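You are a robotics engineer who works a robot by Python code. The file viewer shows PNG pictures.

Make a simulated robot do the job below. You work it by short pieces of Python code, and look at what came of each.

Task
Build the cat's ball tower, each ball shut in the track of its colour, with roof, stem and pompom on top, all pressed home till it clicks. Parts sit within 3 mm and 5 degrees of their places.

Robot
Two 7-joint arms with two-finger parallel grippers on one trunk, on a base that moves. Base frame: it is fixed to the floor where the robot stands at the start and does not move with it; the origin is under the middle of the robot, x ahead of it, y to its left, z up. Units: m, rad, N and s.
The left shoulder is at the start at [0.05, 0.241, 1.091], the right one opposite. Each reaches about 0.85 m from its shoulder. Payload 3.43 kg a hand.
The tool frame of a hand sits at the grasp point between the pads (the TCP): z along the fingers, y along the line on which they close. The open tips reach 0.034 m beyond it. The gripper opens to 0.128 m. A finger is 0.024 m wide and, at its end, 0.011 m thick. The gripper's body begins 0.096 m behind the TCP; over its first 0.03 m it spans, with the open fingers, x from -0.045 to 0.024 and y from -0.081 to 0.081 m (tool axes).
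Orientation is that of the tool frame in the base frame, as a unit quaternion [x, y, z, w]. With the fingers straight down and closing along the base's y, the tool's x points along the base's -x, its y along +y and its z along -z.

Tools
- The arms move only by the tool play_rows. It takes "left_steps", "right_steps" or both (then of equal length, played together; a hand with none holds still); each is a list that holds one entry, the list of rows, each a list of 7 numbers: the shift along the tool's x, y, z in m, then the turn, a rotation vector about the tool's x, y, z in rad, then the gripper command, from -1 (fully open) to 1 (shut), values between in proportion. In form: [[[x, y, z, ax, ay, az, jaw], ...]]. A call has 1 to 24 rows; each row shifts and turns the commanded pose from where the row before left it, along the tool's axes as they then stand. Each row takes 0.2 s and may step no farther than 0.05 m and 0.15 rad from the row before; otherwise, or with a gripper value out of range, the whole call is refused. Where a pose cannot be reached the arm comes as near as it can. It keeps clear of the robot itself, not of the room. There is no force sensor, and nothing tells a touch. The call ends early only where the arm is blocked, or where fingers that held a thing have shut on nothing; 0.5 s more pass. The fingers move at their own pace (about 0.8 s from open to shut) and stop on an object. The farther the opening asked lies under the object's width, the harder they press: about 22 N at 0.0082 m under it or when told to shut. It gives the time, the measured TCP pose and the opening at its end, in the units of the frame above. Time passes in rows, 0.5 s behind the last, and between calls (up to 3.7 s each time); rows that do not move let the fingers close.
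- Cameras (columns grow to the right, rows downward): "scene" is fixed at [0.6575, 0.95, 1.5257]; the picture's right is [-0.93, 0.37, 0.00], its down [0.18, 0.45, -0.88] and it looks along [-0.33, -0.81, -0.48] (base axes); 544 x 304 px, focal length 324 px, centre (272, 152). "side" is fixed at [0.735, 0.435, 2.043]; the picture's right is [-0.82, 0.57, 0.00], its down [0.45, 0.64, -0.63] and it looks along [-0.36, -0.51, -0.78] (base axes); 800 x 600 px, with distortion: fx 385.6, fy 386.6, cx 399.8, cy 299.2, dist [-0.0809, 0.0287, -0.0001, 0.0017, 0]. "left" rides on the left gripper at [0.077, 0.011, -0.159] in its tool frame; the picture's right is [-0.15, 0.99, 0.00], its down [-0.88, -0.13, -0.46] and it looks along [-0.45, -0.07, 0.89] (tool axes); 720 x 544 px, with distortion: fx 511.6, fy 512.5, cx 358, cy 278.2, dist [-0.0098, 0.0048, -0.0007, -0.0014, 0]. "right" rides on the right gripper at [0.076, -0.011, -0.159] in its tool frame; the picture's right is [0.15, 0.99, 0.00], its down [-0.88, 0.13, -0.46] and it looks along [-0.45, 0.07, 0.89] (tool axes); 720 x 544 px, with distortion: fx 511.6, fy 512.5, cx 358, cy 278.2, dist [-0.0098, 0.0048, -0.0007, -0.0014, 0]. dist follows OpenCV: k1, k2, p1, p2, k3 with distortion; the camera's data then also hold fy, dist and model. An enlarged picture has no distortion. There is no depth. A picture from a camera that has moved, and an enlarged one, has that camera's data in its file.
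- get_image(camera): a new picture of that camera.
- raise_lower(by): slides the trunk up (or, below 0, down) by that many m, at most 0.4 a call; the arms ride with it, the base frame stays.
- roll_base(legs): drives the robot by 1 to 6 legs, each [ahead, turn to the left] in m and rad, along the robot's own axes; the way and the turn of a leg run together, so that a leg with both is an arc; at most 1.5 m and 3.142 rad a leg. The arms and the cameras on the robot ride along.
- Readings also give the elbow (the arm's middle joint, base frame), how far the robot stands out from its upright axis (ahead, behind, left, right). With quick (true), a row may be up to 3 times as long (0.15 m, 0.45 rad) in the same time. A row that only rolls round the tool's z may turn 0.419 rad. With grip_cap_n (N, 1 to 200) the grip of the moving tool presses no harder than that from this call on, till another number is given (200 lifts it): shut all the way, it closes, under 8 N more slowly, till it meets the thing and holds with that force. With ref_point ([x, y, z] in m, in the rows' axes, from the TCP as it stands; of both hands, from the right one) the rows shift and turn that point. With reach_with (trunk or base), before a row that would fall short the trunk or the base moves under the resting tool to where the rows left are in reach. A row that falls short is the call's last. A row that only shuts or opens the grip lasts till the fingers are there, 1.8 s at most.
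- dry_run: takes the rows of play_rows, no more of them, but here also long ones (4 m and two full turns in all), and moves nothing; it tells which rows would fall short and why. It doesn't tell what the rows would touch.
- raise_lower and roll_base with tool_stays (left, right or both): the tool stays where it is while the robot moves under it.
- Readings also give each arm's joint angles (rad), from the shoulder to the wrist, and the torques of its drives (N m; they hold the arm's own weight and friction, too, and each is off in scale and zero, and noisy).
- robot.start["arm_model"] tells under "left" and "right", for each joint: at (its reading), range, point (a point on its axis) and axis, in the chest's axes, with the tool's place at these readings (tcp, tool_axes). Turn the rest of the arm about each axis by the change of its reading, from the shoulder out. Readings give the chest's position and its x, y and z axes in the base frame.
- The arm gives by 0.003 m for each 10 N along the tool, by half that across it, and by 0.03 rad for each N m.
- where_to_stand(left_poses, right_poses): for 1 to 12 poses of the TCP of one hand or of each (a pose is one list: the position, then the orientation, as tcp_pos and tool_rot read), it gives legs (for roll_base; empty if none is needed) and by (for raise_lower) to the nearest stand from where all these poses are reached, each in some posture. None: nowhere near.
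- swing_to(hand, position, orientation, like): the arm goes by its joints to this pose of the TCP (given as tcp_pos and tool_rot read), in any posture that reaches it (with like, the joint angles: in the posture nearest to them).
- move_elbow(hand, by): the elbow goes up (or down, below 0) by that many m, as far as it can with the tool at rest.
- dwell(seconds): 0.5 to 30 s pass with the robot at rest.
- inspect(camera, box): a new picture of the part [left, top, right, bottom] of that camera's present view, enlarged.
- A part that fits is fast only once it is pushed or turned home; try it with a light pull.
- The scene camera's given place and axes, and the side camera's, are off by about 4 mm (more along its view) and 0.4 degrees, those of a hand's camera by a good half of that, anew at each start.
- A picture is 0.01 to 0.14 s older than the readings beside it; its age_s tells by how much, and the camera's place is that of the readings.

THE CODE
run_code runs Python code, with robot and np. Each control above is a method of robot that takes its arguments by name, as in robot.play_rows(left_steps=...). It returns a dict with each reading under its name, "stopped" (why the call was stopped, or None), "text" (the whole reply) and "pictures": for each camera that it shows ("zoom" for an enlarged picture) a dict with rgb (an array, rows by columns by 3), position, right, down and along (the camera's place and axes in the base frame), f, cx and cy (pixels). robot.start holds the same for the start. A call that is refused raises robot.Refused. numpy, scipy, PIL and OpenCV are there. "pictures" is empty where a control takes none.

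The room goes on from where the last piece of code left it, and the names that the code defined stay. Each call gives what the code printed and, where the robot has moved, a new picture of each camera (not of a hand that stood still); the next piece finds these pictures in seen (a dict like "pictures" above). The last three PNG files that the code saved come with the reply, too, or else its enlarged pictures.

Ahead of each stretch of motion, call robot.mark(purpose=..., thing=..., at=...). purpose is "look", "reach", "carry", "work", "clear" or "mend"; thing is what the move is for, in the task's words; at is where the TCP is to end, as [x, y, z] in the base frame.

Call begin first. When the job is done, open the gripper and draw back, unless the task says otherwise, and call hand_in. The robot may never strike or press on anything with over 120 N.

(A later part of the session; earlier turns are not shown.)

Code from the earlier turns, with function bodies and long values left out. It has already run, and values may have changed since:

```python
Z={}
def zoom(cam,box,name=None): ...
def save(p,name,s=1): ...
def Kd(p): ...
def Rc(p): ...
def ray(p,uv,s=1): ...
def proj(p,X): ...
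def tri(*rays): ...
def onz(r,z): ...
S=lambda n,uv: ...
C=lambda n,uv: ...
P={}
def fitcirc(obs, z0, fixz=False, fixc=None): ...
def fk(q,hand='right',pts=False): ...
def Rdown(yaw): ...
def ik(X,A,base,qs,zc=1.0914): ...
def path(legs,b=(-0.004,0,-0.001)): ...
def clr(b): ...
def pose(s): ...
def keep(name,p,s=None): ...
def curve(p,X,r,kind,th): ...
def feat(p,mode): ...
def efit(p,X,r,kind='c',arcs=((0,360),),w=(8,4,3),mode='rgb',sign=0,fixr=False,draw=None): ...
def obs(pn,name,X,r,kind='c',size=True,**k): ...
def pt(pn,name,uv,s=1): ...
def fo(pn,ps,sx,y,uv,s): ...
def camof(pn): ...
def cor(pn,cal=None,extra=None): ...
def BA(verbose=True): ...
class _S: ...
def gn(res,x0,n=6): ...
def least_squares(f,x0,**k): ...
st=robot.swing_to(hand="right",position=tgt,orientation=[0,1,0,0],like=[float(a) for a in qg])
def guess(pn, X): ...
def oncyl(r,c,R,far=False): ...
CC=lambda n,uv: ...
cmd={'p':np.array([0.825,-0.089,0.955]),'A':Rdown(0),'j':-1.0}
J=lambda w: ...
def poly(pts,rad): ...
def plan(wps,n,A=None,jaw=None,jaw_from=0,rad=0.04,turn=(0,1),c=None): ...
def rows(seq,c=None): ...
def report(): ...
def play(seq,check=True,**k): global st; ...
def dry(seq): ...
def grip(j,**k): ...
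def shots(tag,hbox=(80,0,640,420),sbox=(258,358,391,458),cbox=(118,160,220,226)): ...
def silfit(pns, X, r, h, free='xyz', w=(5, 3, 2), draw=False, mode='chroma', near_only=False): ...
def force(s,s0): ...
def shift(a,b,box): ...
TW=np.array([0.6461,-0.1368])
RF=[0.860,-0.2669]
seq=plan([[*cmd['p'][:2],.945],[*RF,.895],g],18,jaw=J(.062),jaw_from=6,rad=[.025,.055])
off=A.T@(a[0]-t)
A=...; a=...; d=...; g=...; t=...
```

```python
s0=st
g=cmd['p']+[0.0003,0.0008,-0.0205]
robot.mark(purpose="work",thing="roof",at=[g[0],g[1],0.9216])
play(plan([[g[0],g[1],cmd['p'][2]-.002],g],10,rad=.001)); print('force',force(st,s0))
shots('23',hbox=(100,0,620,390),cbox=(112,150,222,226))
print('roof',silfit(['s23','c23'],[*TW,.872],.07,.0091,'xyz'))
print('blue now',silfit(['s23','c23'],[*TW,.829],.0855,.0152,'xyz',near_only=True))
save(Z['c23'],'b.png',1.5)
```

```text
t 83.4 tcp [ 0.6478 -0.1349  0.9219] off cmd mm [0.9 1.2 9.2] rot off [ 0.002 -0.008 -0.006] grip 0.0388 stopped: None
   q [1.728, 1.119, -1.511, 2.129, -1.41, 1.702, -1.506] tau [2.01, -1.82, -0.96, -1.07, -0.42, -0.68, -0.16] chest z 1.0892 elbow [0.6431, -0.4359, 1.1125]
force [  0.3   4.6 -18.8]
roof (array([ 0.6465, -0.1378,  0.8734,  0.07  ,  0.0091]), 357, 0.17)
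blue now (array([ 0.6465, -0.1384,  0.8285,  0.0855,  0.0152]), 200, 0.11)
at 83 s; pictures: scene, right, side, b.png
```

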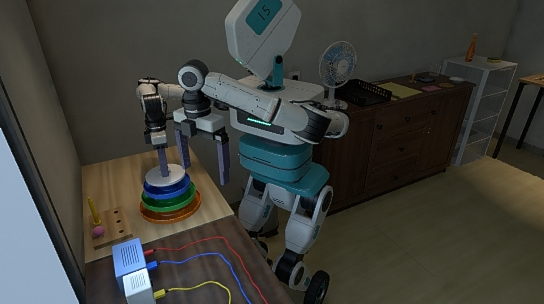

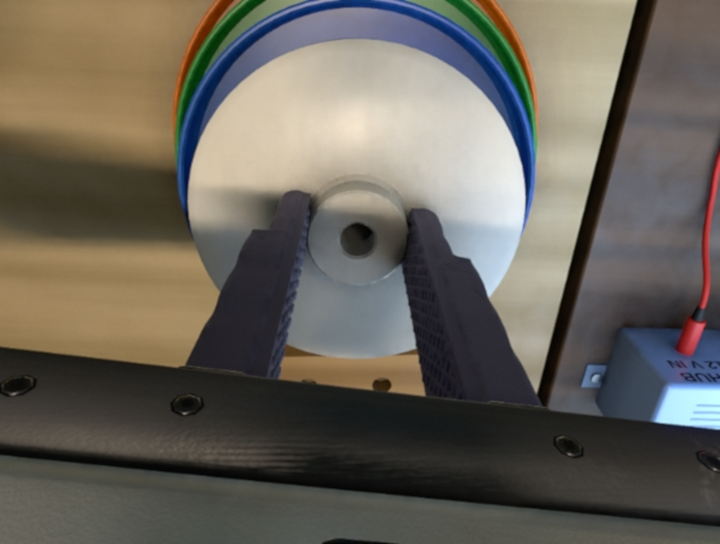

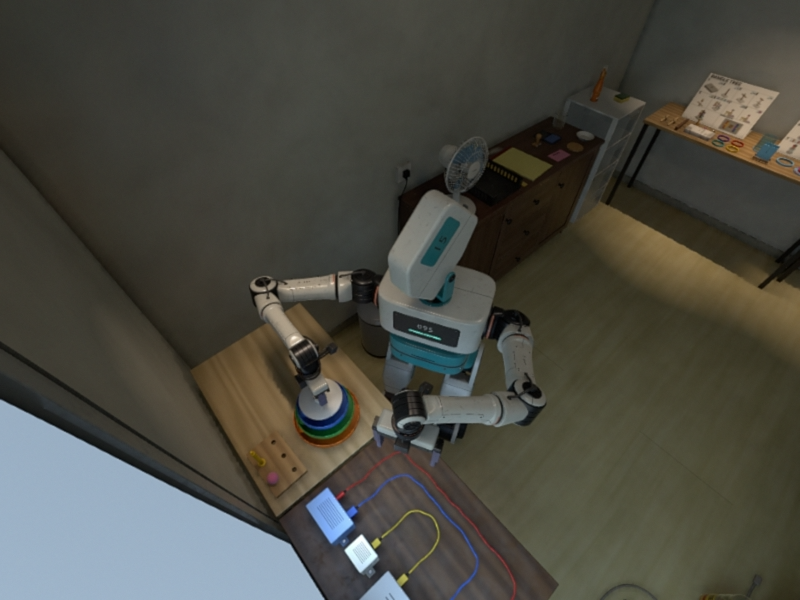

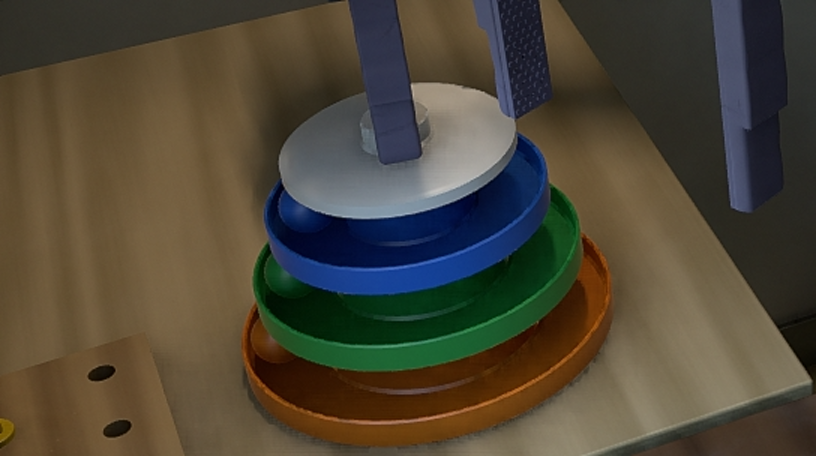

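```python
g=np.r_[cmd['p'][:2],0.9272]
robot.mark(purpose="work",thing="roof",at=g.tolist())
play(plan([g],5)); print('force',force(st,s0))
shots('24',hbox=(100,0,620,390),cbox=(112,150,222,226))
def tower(tag,dz=0):
    for n,z,r,h,no in [('roof',.8734,.07,.0091,False),('blue',.8285,.0855,.0152,True),('green',.7844,.1001,.0152,True),('orange',.7396,.1143,.017,True)]:
        q,k,e=silfit(['s'+tag,'c'+tag],[TW[0],TW[1]-.001,z+dz],r,h,'xyz',near_only=no); print(n,q[:3],'rise mm',round((q[2]-z)*1000,1),k,e)
tower('24',.002)
save(np.vstack([Z['c23']['rgb'],Z['c24']['rgb']]),'a.png',1.3)
keep('c_stem',zoom('scene',[55,192,145,243]));keep('s_stem',zoom('side',[195,410,328,510]))
save(Z['c_stem'],'b.png',2.5);save(Z['s_stem']['rgb'][180:480,250:650],'c.png',3)
```

```text
t 84.9 tcp [ 0.6472 -0.1356  0.9253] off cmd mm [ 0.3  0.5 -1.9] rot off [0. 0. 0.] grip 0.0391 stopped: None
   q [1.733, 1.117, -1.503, 2.124, -1.396, 1.714, -1.511] tau [9.98, -0.33, 4.92, -1.79, 0.01, -0.04, -0.02] chest z 1.0891 elbow [0.6434, -0.4329, 1.1145]
force [-0.6 -0.6  6.7]
roof [ 0.6468 -0.1378  0.8768] rise mm 3.4 361 0.22
blue [ 0.6467 -0.1385  0.832 ] rise mm 3.5 201 0.12
green [ 0.6464 -0.1381  0.7878] rise mm 3.4 194 0.1
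orange [ 0.6463 -0.1374  0.7425] rise mm 2.9 200 0.2
at 85 s; pictures: scene, right, side, a.png, b.png, c.png
```

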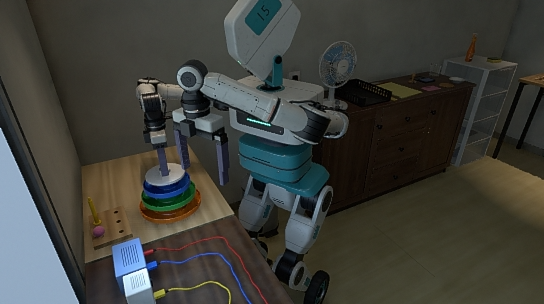

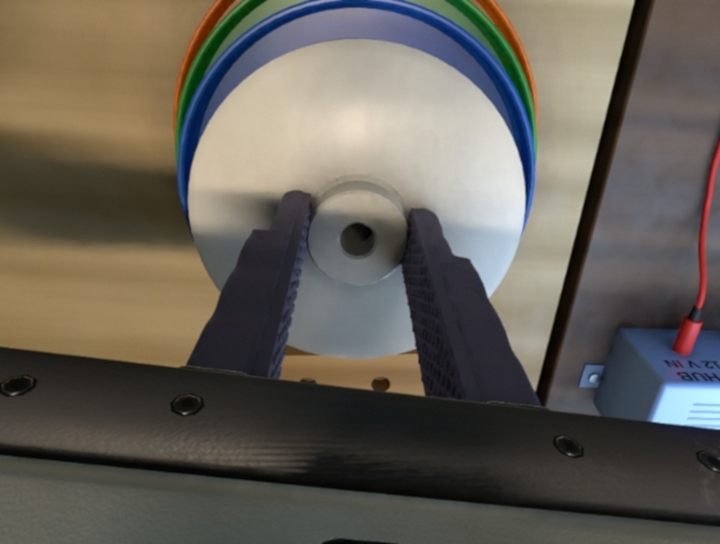

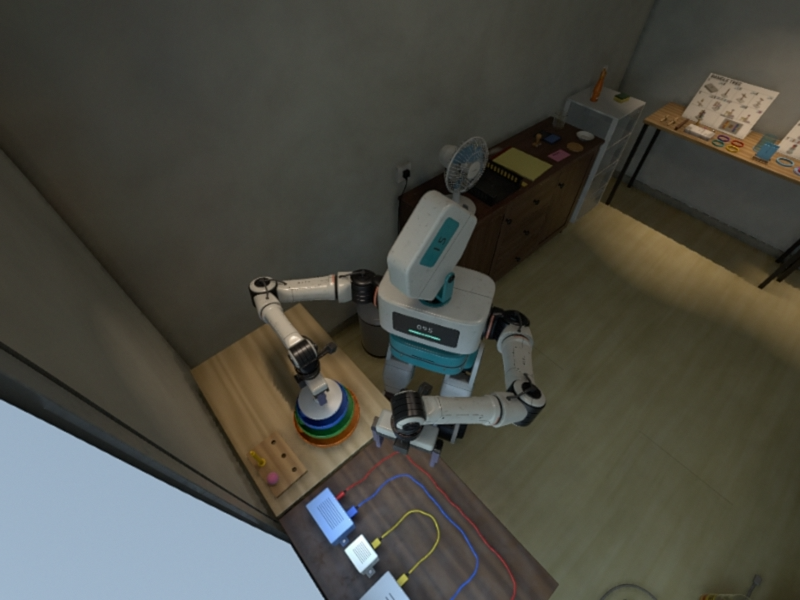

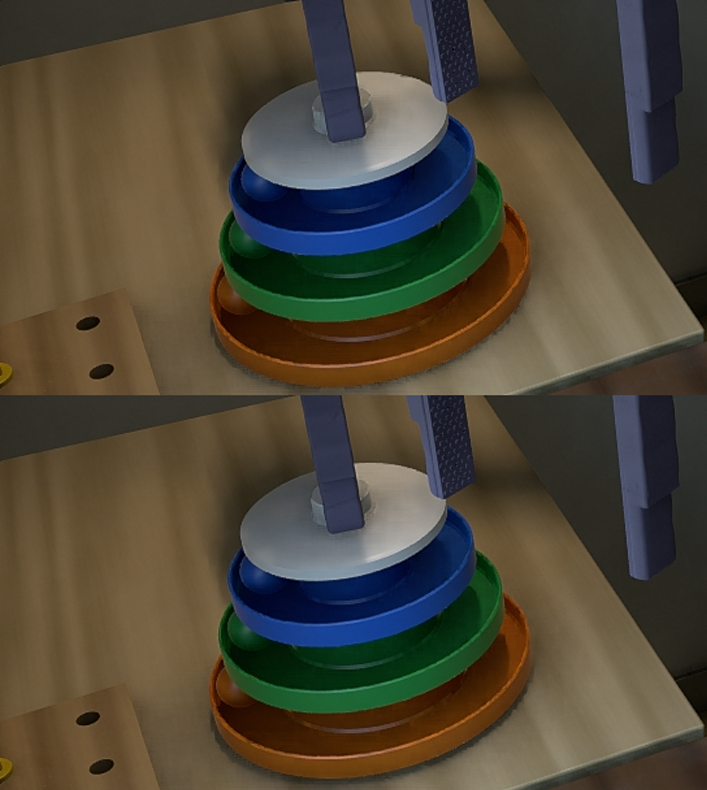

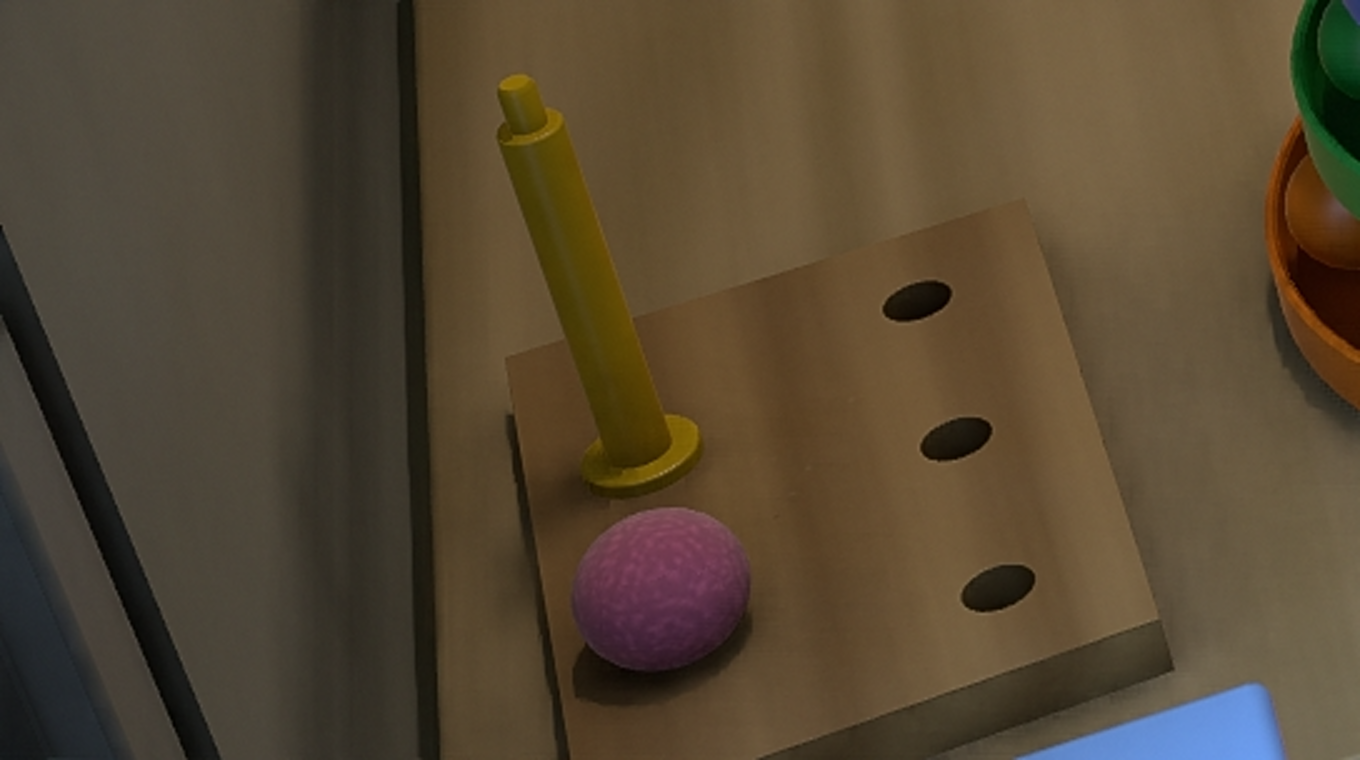

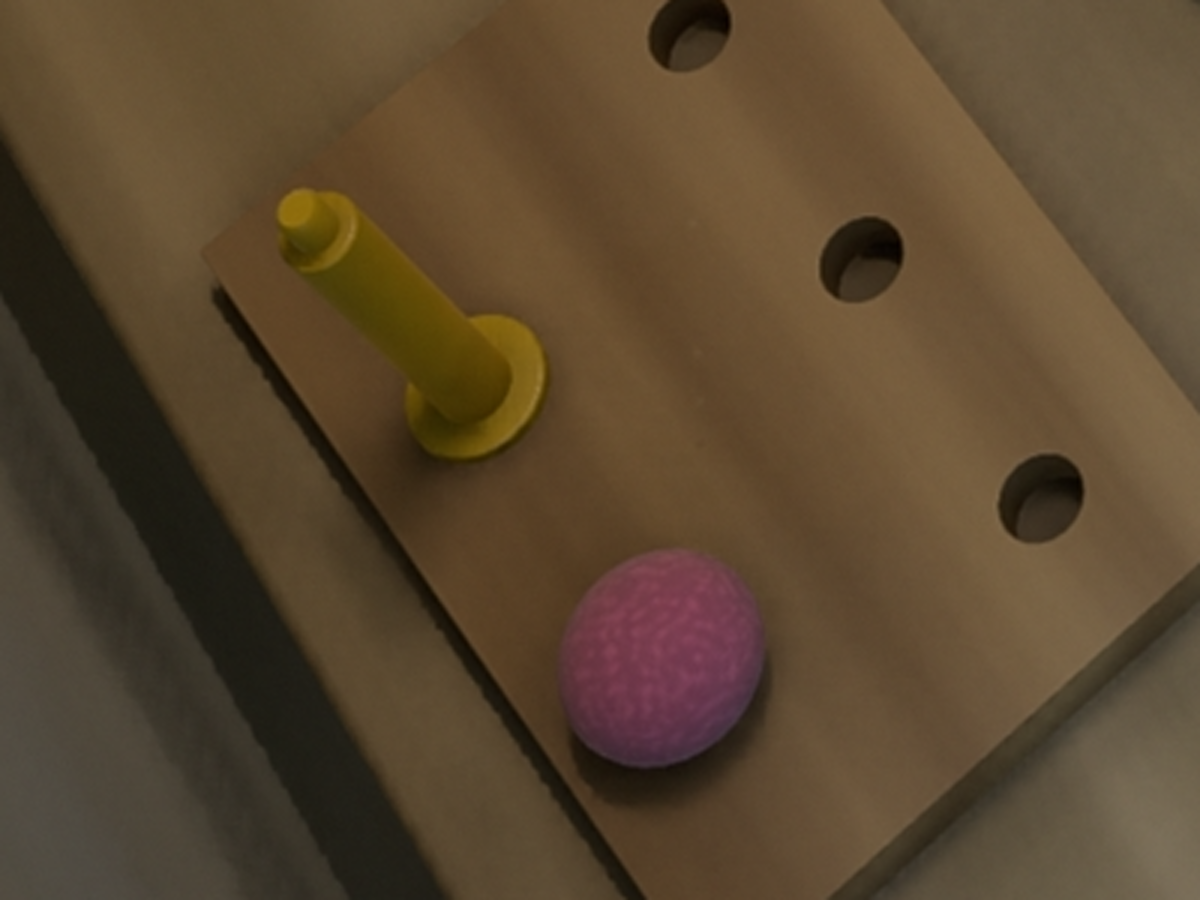

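```python
g=np.r_[cmd['p'][:2],0.9208]
robot.mark(purpose="work",thing="roof",at=g.tolist()); play(plan([g],3))
robot.mark(purpose="clear",thing="roof",at=[g[0],g[1],.965]); grip(J(.052))
shots('25',hbox=(100,0,620,390),cbox=(112,150,222,226)); tower('25'); t,A=pose(st)
for a in (efit(cor('h25'),[*TW,.899],.0068,sign=1,w=(5,3,2)),efit(cor('h25'),[*TW,.8805],.0693,mode='chroma',w=(4,3,2),arcs=[(100,260),(-15,15)])): print(a,'in tool',A.T@(a[0]-t))
for uv in [(415,10),(437,750)]: print('skirting foot',onz(ray(cor('c_stem'),uv,2.5),0))
for uv in [(398,10),(418,750)]: print('skirting top',[onz(ray(cor('c_stem'),uv,2.5),z) for z in (0,.08)])
for uv in [(0,125),(345,895)]: print('side wall foot',[onz(ray(cor('s_stem'),(uv[0]/3+250,uv[1]/3+180)),z) for z in (0,.08)])
def onwall(r,d):  # plane parallel to the table's back edge, x=d at y=0
    o,v=r;n=np.array([1,.107,0]);return (o+v*(d-n@o)/(n@v)).round(3)
for uv in [(455,291),(493,400),(490,291),(545,405)]: print(uv,[onwall(ray(cor('h2'),uv),d) for d in (.94,.96,.98)])
p=keep('s_wall',zoom('side',[0,250,340,600]));save(p,'a.png',1.3)
p=keep('c_wall',zoom('scene',[0,30,150,304]));save(p,'b.png',2)
```

```text
t 85.6 tcp [ 0.6463 -0.1356  0.923 ] off cmd mm [-0.6  0.5  2.2] rot off [ 0.002 -0.004 -0.004] grip 0.0391 stopped: None
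   q [1.724, 1.119, -1.504, 2.131, -1.408, 1.707, -1.508] tau [7.24, -1.63, 3.34, -1.31, 0.13, -0.3, 0.0] chest z 1.0893 elbow [0.6455, -0.4338, 1.1122]
t 86.4 tcp [ 0.6468 -0.1353  0.9228] off cmd mm [-0.1  0.8  2. ] rot off [ 0.002 -0.004 -0.004] grip 0.0516 stopped: None
   q [1.724, 1.117, -1.506, 2.129, -1.408, 1.705, -1.506] tau [6.86, -0.44, 2.5, -1.5, 0.07, 0.21, -0.09] chest z 1.0892 elbow [0.647, -0.4335, 1.1138]
roof [ 0.6467 -0.138   0.8734] rise mm 0.0 362 0.18
blue [ 0.6467 -0.1386  0.8286] rise mm 0.1 200 0.16
green [ 0.6466 -0.1383  0.7844] rise mm 0.0 194 0.09
orange [ 0.6467 -0.1375  0.7398] rise mm 0.2 203 0.12
(array([ 0.6467, -0.1365,  0.899 ]), 0.006795367828446424, 0.02) in tool [ 0.0002 -0.0013  0.0238]
(array([ 0.647 , -0.1365,  0.8805]), 0.07048976752022136, 0.26) in tool [-0.     -0.0013  0.0423]
skirting foot [ 1.2801 -1.5792  0.    ]
skirting foot [ 1.2157 -0.9638  0.    ]
skirting top [array([ 1.2886, -1.5827,  0.    ]), array([ 1.2554, -1.4504,  0.08  ])]
skirting top [array([ 1.2234, -0.967 ,  0.    ]), array([ 1.1936, -0.8669,  0.08  ])]
side wall foot [array([ 1.0905, -0.584 ,  0.    ]), array([ 1.0766, -0.5441,  0.08  ])]
side wall foot [array([ 1.085 , -0.3176,  0.    ]), array([ 1.0713, -0.2883,  0.08  ])]
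(455, 291) [array([0.939, 0.012, 0.743]), array([0.958, 0.023, 0.706]), array([0.976, 0.034, 0.669])]
(493, 400) [array([0.939, 0.011, 0.878]), array([0.958, 0.022, 0.855]), array([0.976, 0.033, 0.831])]
(490, 291) [array([0.936, 0.042, 0.741]), array([0.954, 0.056, 0.704]), array([0.973, 0.07 , 0.667])]
(545, 405) [array([0.936, 0.041, 0.882]), array([0.954, 0.055, 0.858]), array([0.973, 0.069, 0.835])]
at 86 s; pictures: scene, right, side, a.png, b.png
```

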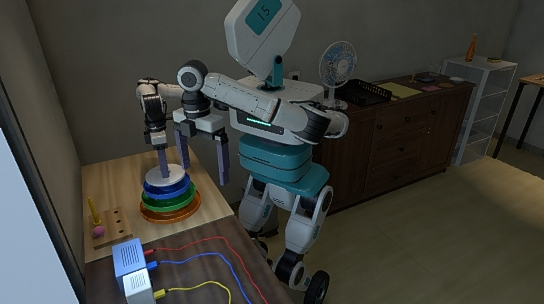

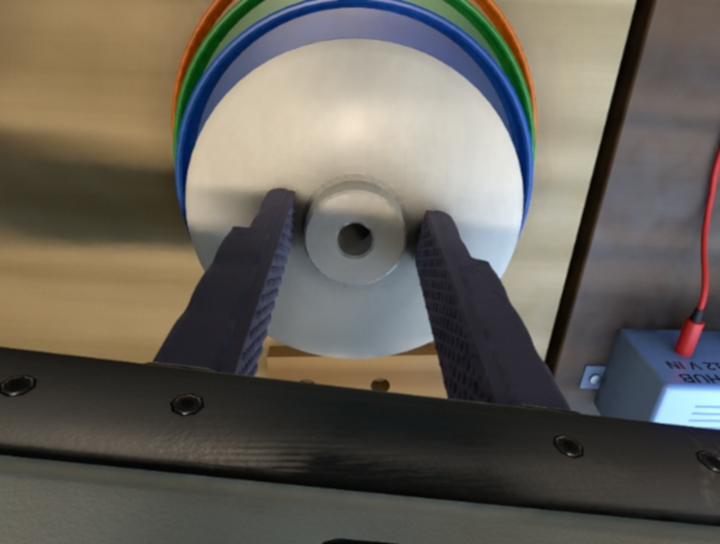

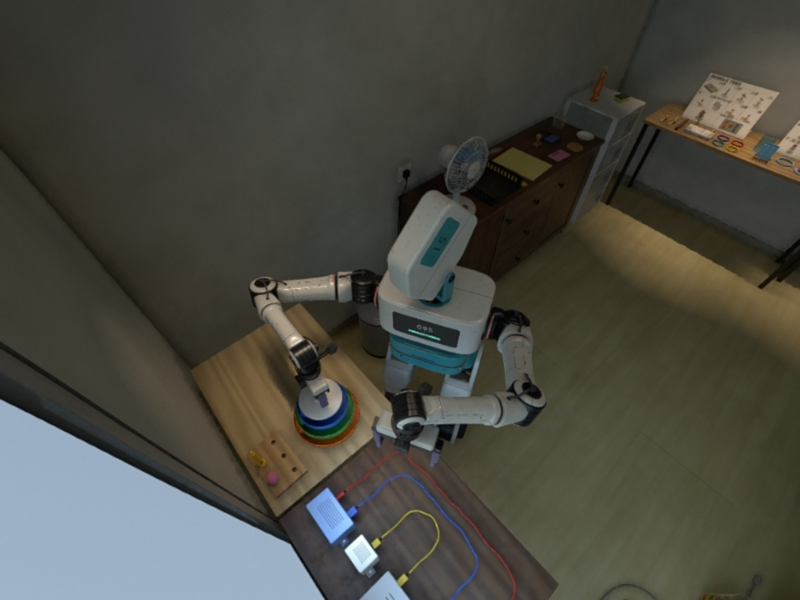

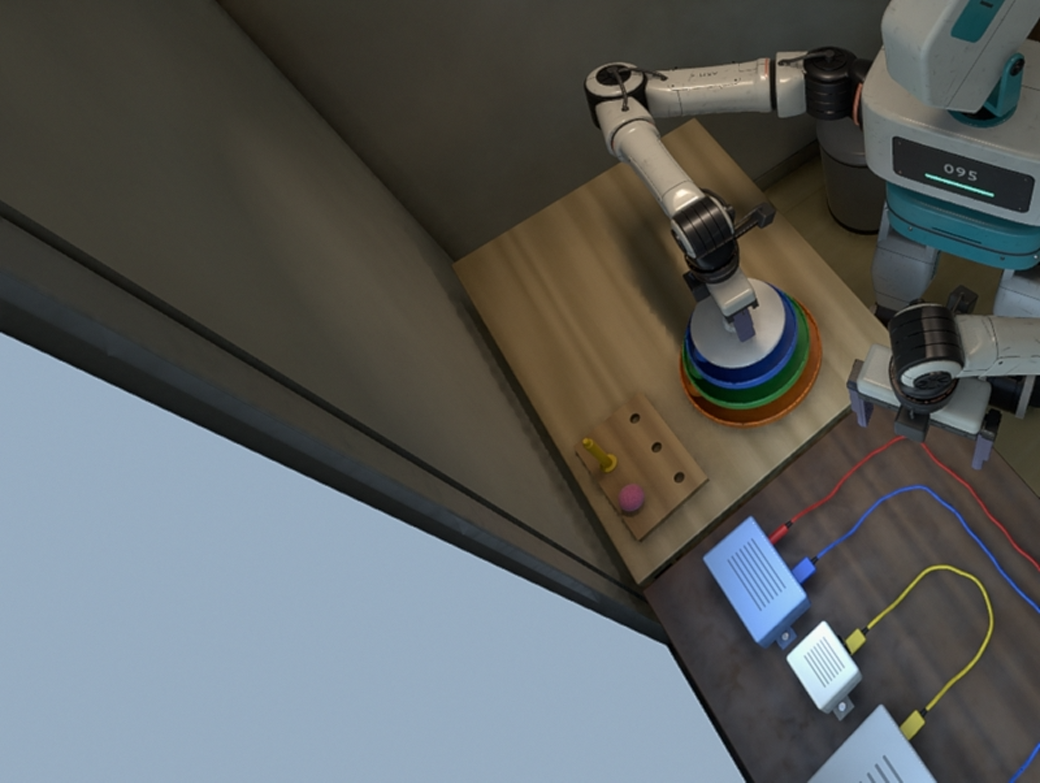

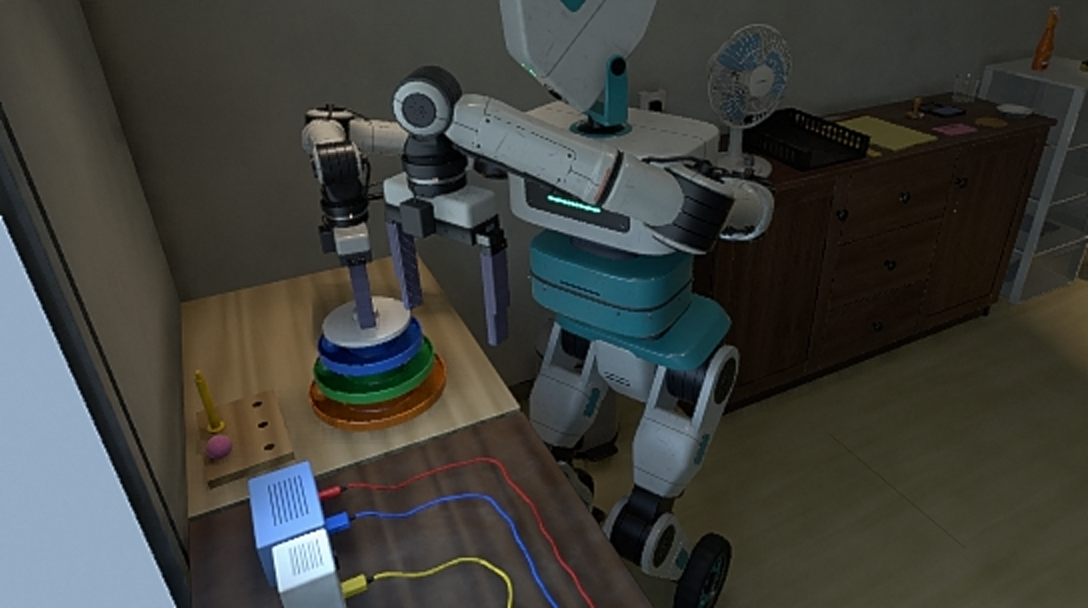

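```python
TW=np.array([0.6466,-0.1367])
SM=[0.9017,-0.1080]; g=np.array([SM[0]-.0002,SM[1]-.0003,0.795])
seq=plan([[*cmd['p'][:2],.972],[*g[:2],.945],g],20,jaw=J(.040),jaw_from=6,rad=[.025,.06]); dry(seq)
robot.mark(purpose="reach",thing="stem",at=g.tolist()); play(seq)
keep('h26',zoom('right',[220,160,500,400])); save(Z['h26'],'a.png',1.5)
keep('c26',zoom('scene',(118,150,209,201)));keep('s26',zoom('side',(255,350,388,450))); save(Z['c26'],'b.png',2)
```

```text
every row is in reach
t 90.7 tcp [ 0.901  -0.1085  0.7945] off cmd mm [-0.5 -0.2 -0.5] rot off [ 0.002 -0.004 -0.004] grip 0.0401 stopped: None
   q [1.454, 0.688, -1.553, 0.864, -1.604, 1.466, -2.356] tau [13.37, 1.59, 2.56, 0.19, -0.07, -0.08, -0.01] chest z 1.0915 elbow [0.6758, -0.3021, 1.061]
at 91 s; pictures: scene, right, side, a.png, b.png
```

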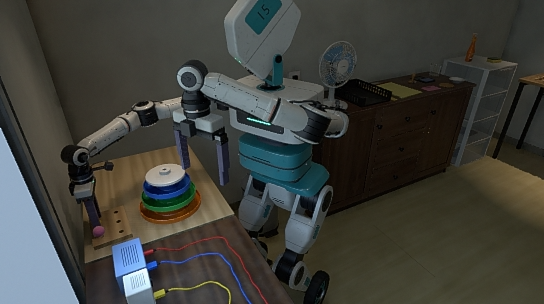

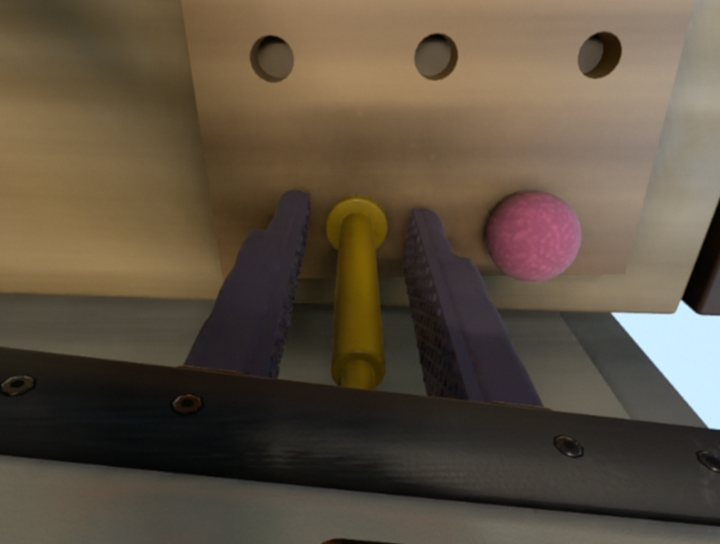

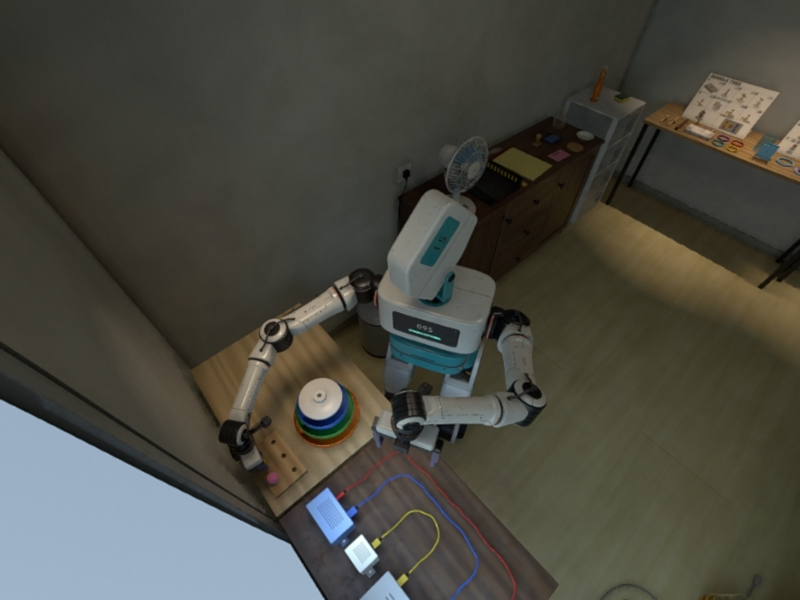

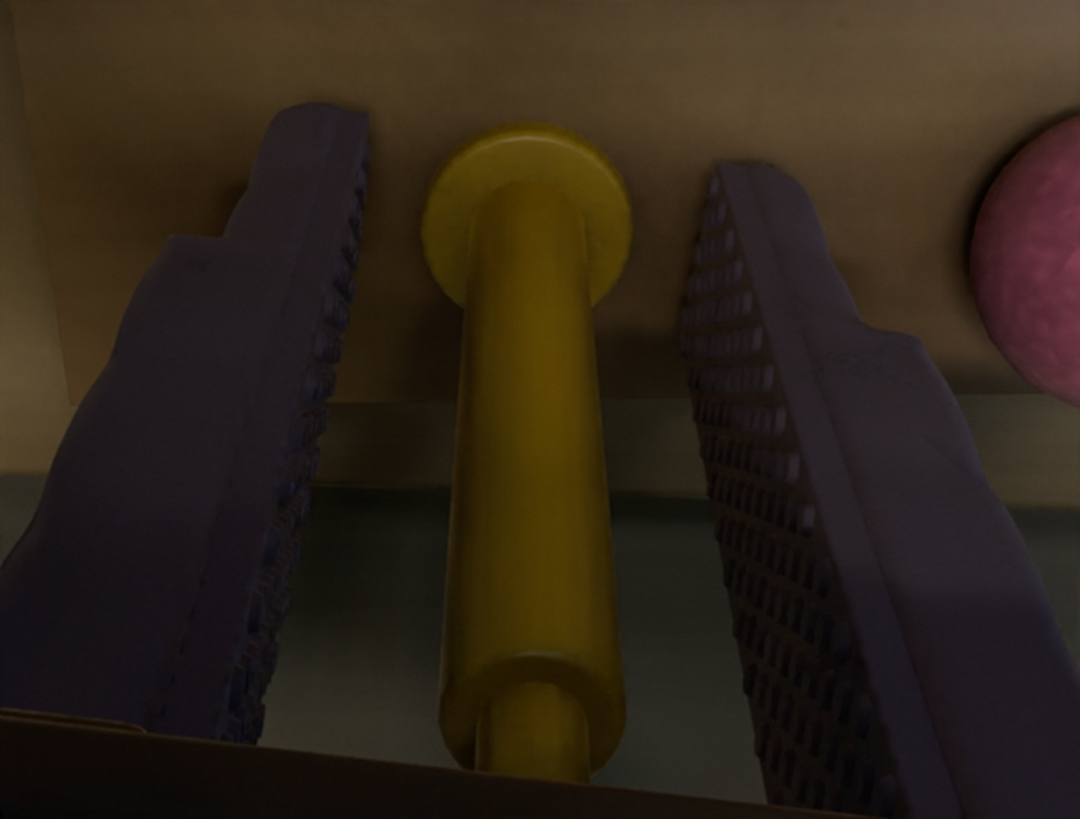

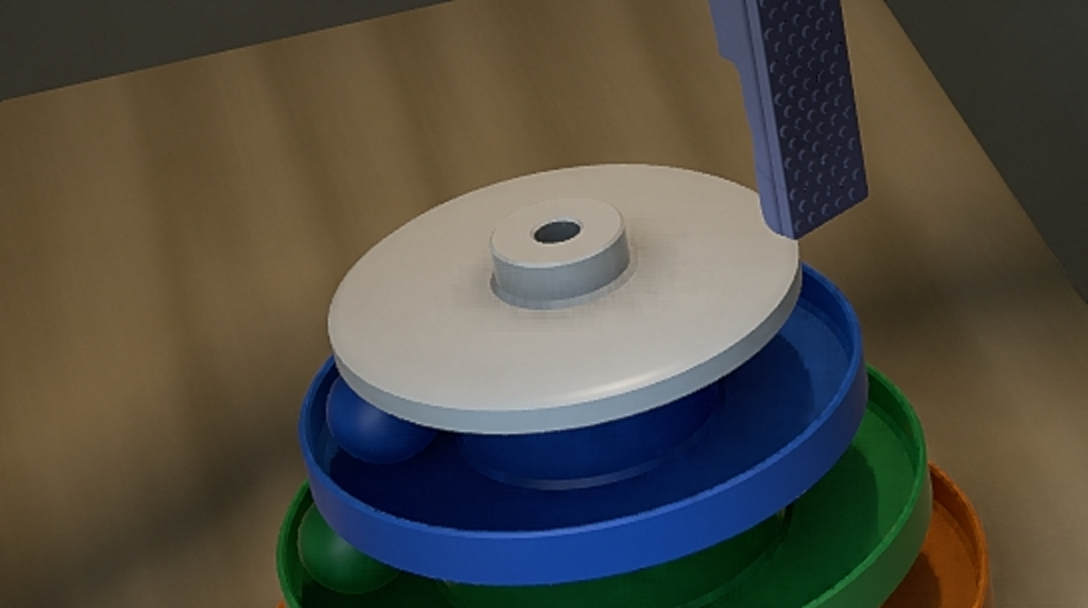

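```python
keep('h26f',seen['right']); t,A=pose(st)
hs=[efit(cor('h26f'),[*P[n][:2],.7538],.008,w=(6,3,2),sign=1) for n in ('gball','oball','bball')]; print(hs,np.linalg.norm(hs[0][0]-hs[2][0]))
hs2=[efit(cor('s_stem'),[*P[n][:2],.7538],.008,w=(3,2,2),sign=1) for n in ('gball','oball','bball')]; print(hs2,np.linalg.norm(hs2[0][0]-hs2[2][0]))
a=efit(cor('h26'),[*SM,.7565],.0125,mode='chroma',arcs=[(50,310)],w=(8,4,3));print(a,A.T@(a[0]-t))
print('pom',efit(cor('h26f'),P['pom'],.018,'s',mode='chroma',w=(4,3,2)))
CS=lambda uv: ray(cor('c_stem'),uv,2.5)
print('flange top/bot',oncyl(CS((650,483)),np.array(SM),.0124),oncyl(CS((654,494)),np.array(SM),.0124),'shoulder',oncyl(CS((535,145)),np.array([.9016,-.1073]),.007),'top',oncyl(CS((517,92)),np.array([.9016,-.1073]),.0035))
r1=efit(cor('c26'),[*TW,.899],.0068,sign=1,w=(4,3,2));r2=efit(cor('s26'),[*TW,.899],.0068,sign=1,w=(4,3,2));print(r1,r2)
rr=lambda n,X:(cor(n)['position'],(X-cor(n)['position'])/np.linalg.norm(X-cor(n)['position']))
HOLE,e=tri(rr('c26',r1[0]),rr('s26',r2[0]));print(HOLE,e)
```

```text
[(array([ 0.8428, -0.1477,  0.7538]), 0.007896863920168968, 0.24), (array([ 0.8334, -0.0887,  0.7538]), 0.007860389363885032, 0.0), (array([ 0.8239, -0.0298,  0.7538]), 0.007836128849222352, 0.01)] 0.11939090286914099
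[(array([ 0.8429, -0.1488,  0.7538]), 0.00784327176393225, 0.01), (array([ 0.8335, -0.0897,  0.7538]), 0.007852799622072719, 0.02), (array([ 0.824 , -0.0306,  0.7538]), 0.007845244264167528, 0.01)] 0.11976958432893431
(array([ 0.9015, -0.108 ,  0.7565]), 0.013105355363337276, 0.54) [-0.0004  0.0005  0.038 ]
pom (array([ 0.8907, -0.0394,  0.7695]), 0.017783576751287094, 0.26)
flange top/bot 0.7575 0.7541 shoulder 0.8541 top 0.8669
(array([ 0.6461, -0.1399,  0.899 ]), 0.006644623076920407, 0.24) (array([ 0.6467, -0.1385,  0.899 ]), 0.006929963460329621, 0.03)
[ 0.6464 -0.1379  0.9001] [0.0003, 0.0003]
at 91 s; pictures: none, as the robot has not moved
```

```python
robot.mark(purpose="reach",thing="stem",at=cmd['p'].tolist())
grip(1.0,grip_cap_n=200)
keep('h27',zoom('right',[220,160,500,400]))
if 0.010<st['right_grip_width']<0.018:
    g=np.array([TW[0],TW[1]+0.0003,0.9605])
    seq=plan([[*cmd['p'][:2],.975],[*g[:2],.985],g],21,rad=[.09,.022]); dry(seq)
    robot.mark(purpose="carry",thing="stem",at=[g[0],g[1],0.9405]); play(seq)
    keep('h28',zoom('right',[220,160,500,400]));keep('h28w',zoom('right',[230,110,490,310]))
    keep('c28',zoom('scene',(118,150,209,201)));keep('s28',zoom('side',(255,350,388,450)))
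    save(np.hstack([Z['h27']['rgb'][:,180:540],Z['h28']['rgb'][:,180:540],Z['h28w']['rgb'][:,180:540]]),'a.png',1.2)
    save(np.hstack([Z['c26']['rgb'][40:180,210:350],Z['c28']['rgb'][40:180,210:350]]),'b.png',5); save(Z['s28'],'c.png',1.3)
```

```text
t 91.7 tcp [ 0.9011 -0.1087  0.7944] off cmd mm [-0.4 -0.4 -0.6] rot off [ 0.002 -0.004 -0.004] grip 0.0131 stopped: None
   q [1.454, 0.688, -1.553, 0.864, -1.604, 1.466, -2.356] tau [13.6, 0.96, 2.79, -0.38, -0.02, -0.06, -0.07] chest z 1.0915 elbow [0.6722, -0.3052, 1.0619]
every row is in reach
t 96.2 tcp [ 0.6462 -0.1372  0.96  ] off cmd mm [-0.4 -0.8 -0.5] rot off [-0.004  0.002 -0.002] grip 0.0131 stopped: None
   q [1.801, 1.096, -1.47, 2.089, -1.321, 1.784, -1.508] tau [7.66, -0.66, 3.3, -2.08, -0.02, -0.08, -0.05] chest z 1.0903 elbow [0.645, -0.4293, 1.1281]
at 96 s; pictures: scene, right, side, a.png, b.png, c.png
```

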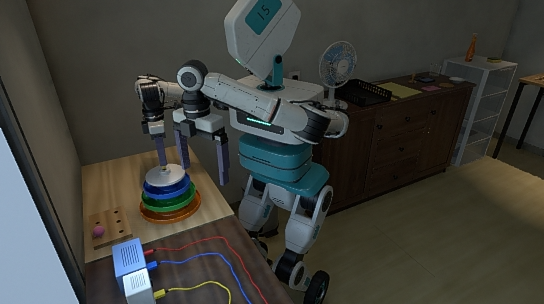

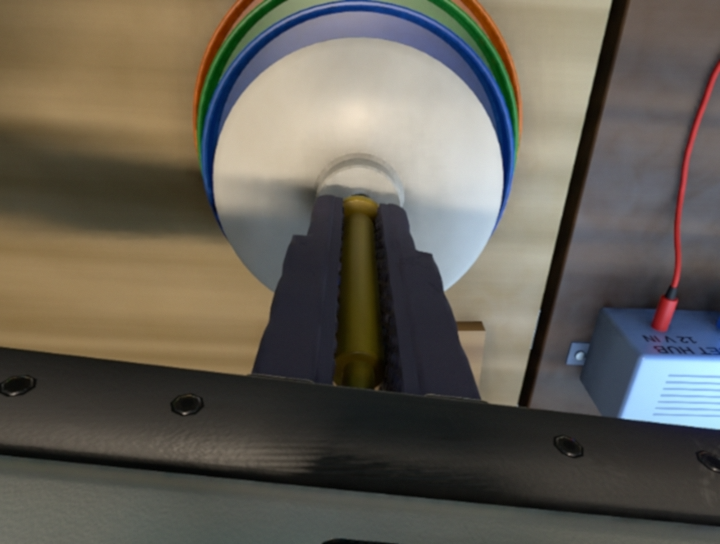

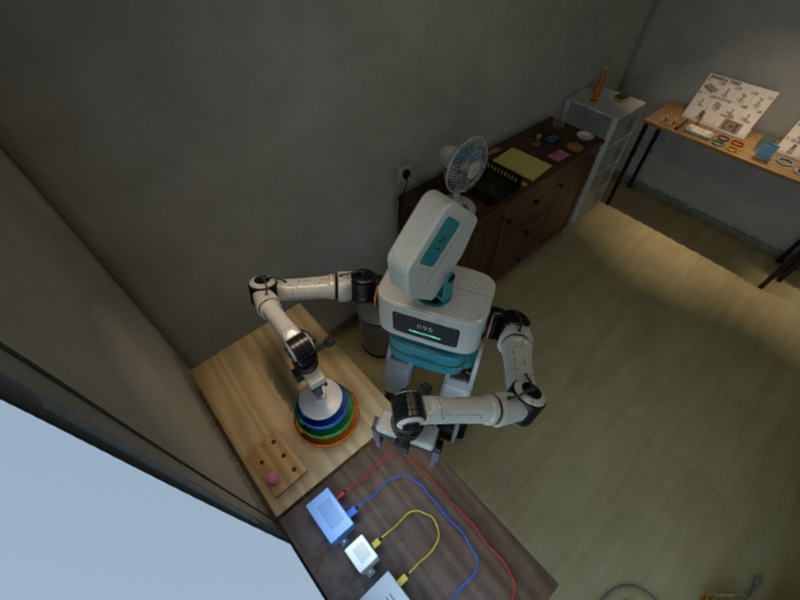

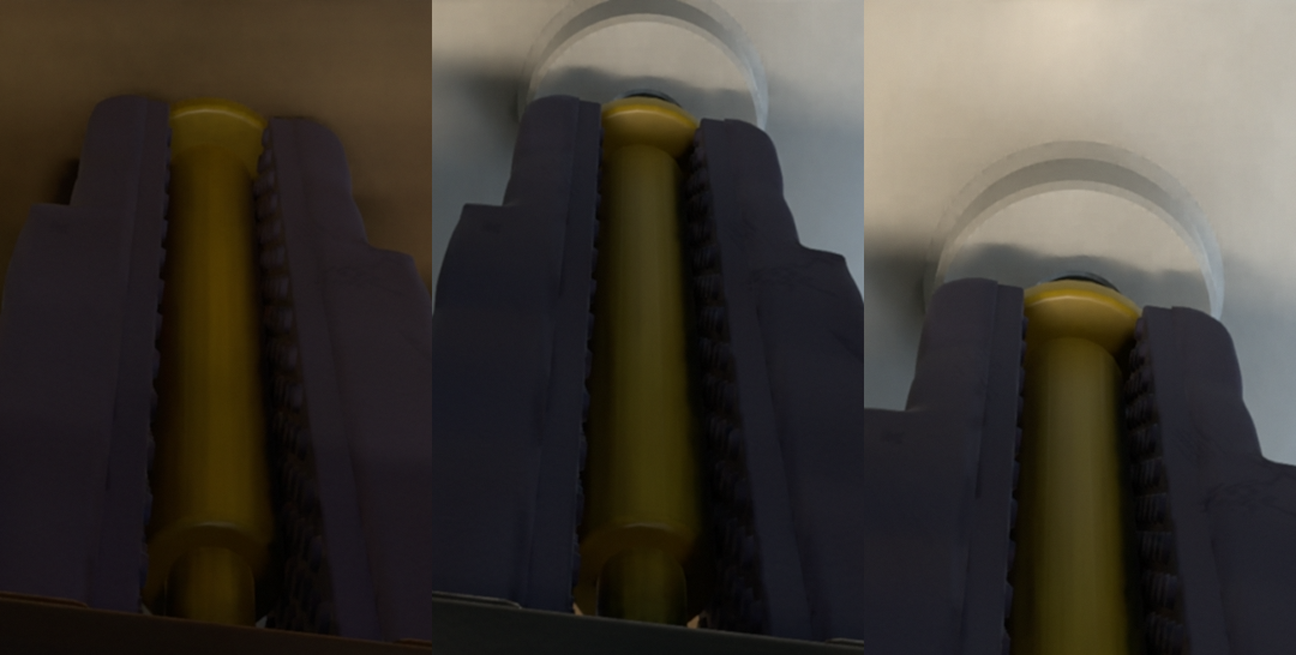

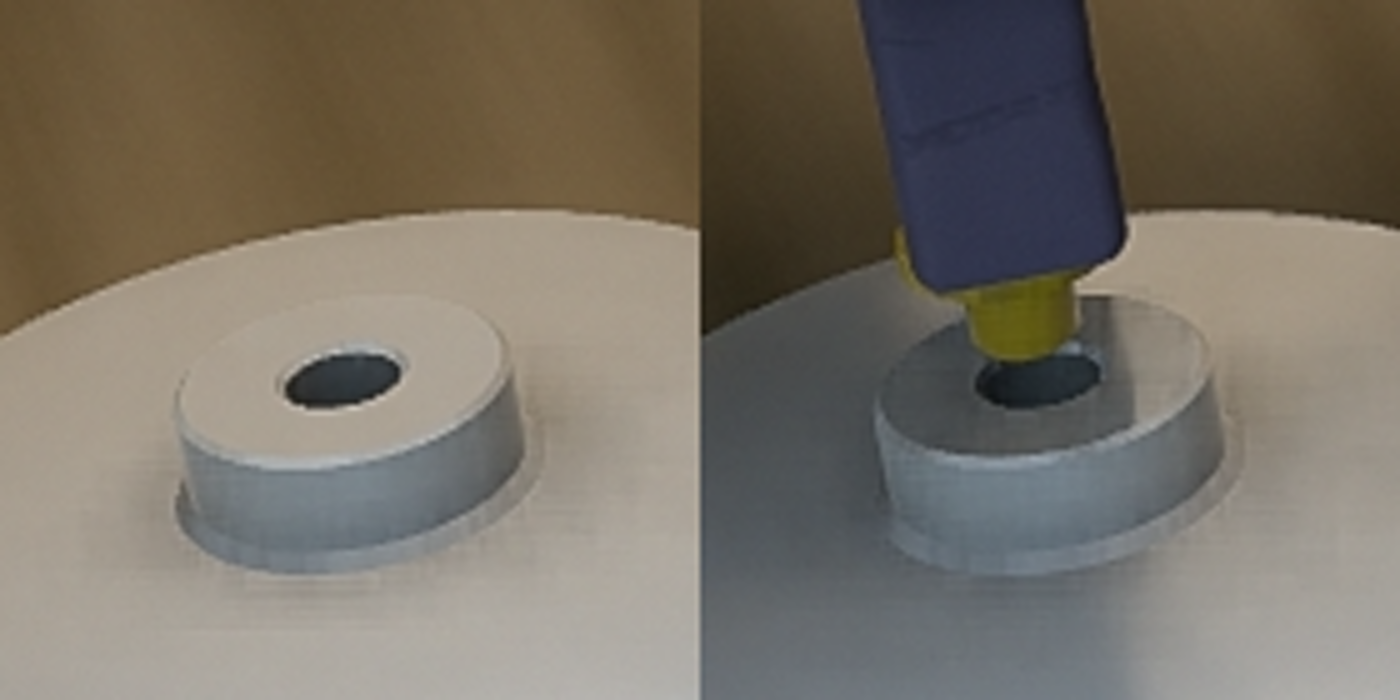

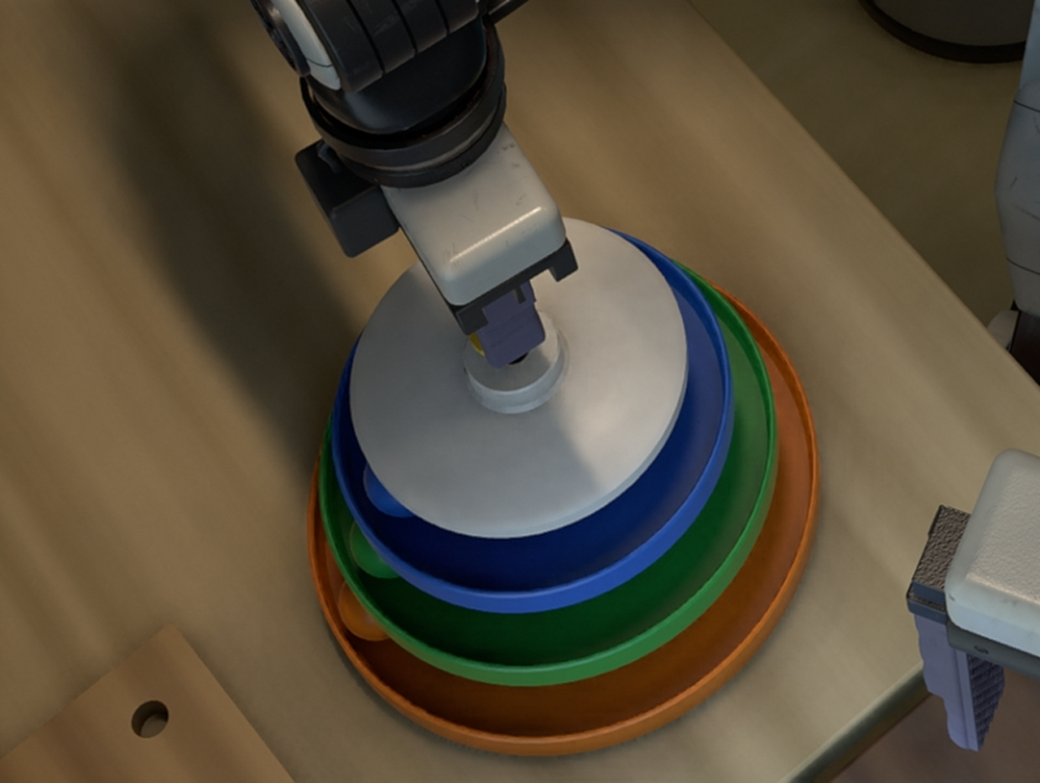

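```python
def ony(r,y): o,v=r; return o+v*(y-o[1])/v[1]
px=lambda u,v:((u+.5)/5-.5+210,(v+.5)/5-.5+40)
for n,uv in [('pin L',(268,326)),('pin R',(377,313)),('pin C',(323,320)),('hole',(343,380))]: print(n,ony(ray(cor('c28'),px(*uv)),HOLE[1]))
t,A=pose(st); keep('h28f',seen['right'])
a=efit(cor('h28f'),[*TW,.8815],.07,mode='chroma',w=(4,3,2),arcs=[(55,305)]);print('roof',a,A.T@(a[0]-t))
a=efit(cor('h28'),[*t[:2],t[2]-.0405],.013,mode='chroma',arcs=[(150,210)],w=(6,4,3),fixr=True);print('flange',a,A.T@(a[0]-t))
for uv in [(645-432,150),(641-432,560)]:
    o,v=ray(cor('h28'),(uv[0]/1.2+180,uv[1]/1.2));o=A.T@(o-t);v=A.T@v;print(o+v*(0.003-o[0])/v[0])
print('pin',t+A@[-.0004,0,.052])
```

```text
pin L [ 0.6534 -0.1379  0.9097]
pin R [ 0.6406 -0.1379  0.9086]
pin C [ 0.647  -0.1379  0.9091]
hole [ 0.646  -0.1379  0.9002]
roof (array([ 0.6468, -0.137 ,  0.8815]), 0.07073590726084011, 0.31) [-0.0008  0.0005  0.0785]
flange (array([ 0.6466, -0.138 ,  0.9195]), 0.013, 0.61) [-0.0005 -0.0006  0.0405]
[0.003  0.0003 0.0428]
[ 0.003  -0.0008 -0.0616]
pin [ 0.6465 -0.1374  0.908 ]
at 96 s; pictures: none, as the robot has not moved
```

```python
s0=st
g=cmd['p']+[-0.0005,0.0003,-0.0135]
robot.mark(purpose="work",thing="stem",at=[g[0],g[1],0.9405])
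play(plan([[g[0],g[1],cmd['p'][2]-.003],g],7,rad=.001)); print('force',force(st,s0))
if st['right_tcp_pos'][2]-cmd['p'][2]<0.0025:
    play(plan([cmd['p']+[0,0,-.0145]],7)); print('force',force(st,s0))
keep('h29',zoom('right',[220,160,500,400]));keep('c29',zoom('scene',(118,150,209,201)))
save(np.hstack([Z['h28']['rgb'][:,180:540],Z['h29']['rgb'][:,180:540]]),'a.png',1.2)
save(np.hstack([Z['c28']['rgb'][40:180,210:350],Z['c29']['rgb'][40:180,210:350]]),'b.png',4)
```

```text
t 97.8 tcp [ 0.6461 -0.1366  0.9478] off cmd mm [ 0.  -0.5  0.8] rot off [-0.004  0.004 -0.002] grip 0.0131 stopped: None
   q [1.773, 1.103, -1.48, 2.103, -1.349, 1.759, -1.508] tau [7.83, -0.43, 3.26, -1.99, -0.16, -0.11, -0.05] chest z 1.0902 elbow [0.6432, -0.4308, 1.1218]
force [ 0.3 -0.4  0.3]
t 99.3 tcp [ 0.6447 -0.136   0.9421] off cmd mm [-1.4  0.1  9.6] rot off [ 0.    -0.004  0.   ] grip 0.0131 stopped: None
   q [1.758, 1.11, -1.482, 2.114, -1.368, 1.744, -1.508] tau [1.85, -1.47, -0.88, -1.58, -0.62, -0.39, -0.11] chest z 1.091 elbow [0.6473, -0.4301, 1.1204]
force [  1.7   3.3 -18.5]
at 99 s; pictures: scene, right, side, a.png, b.png
```

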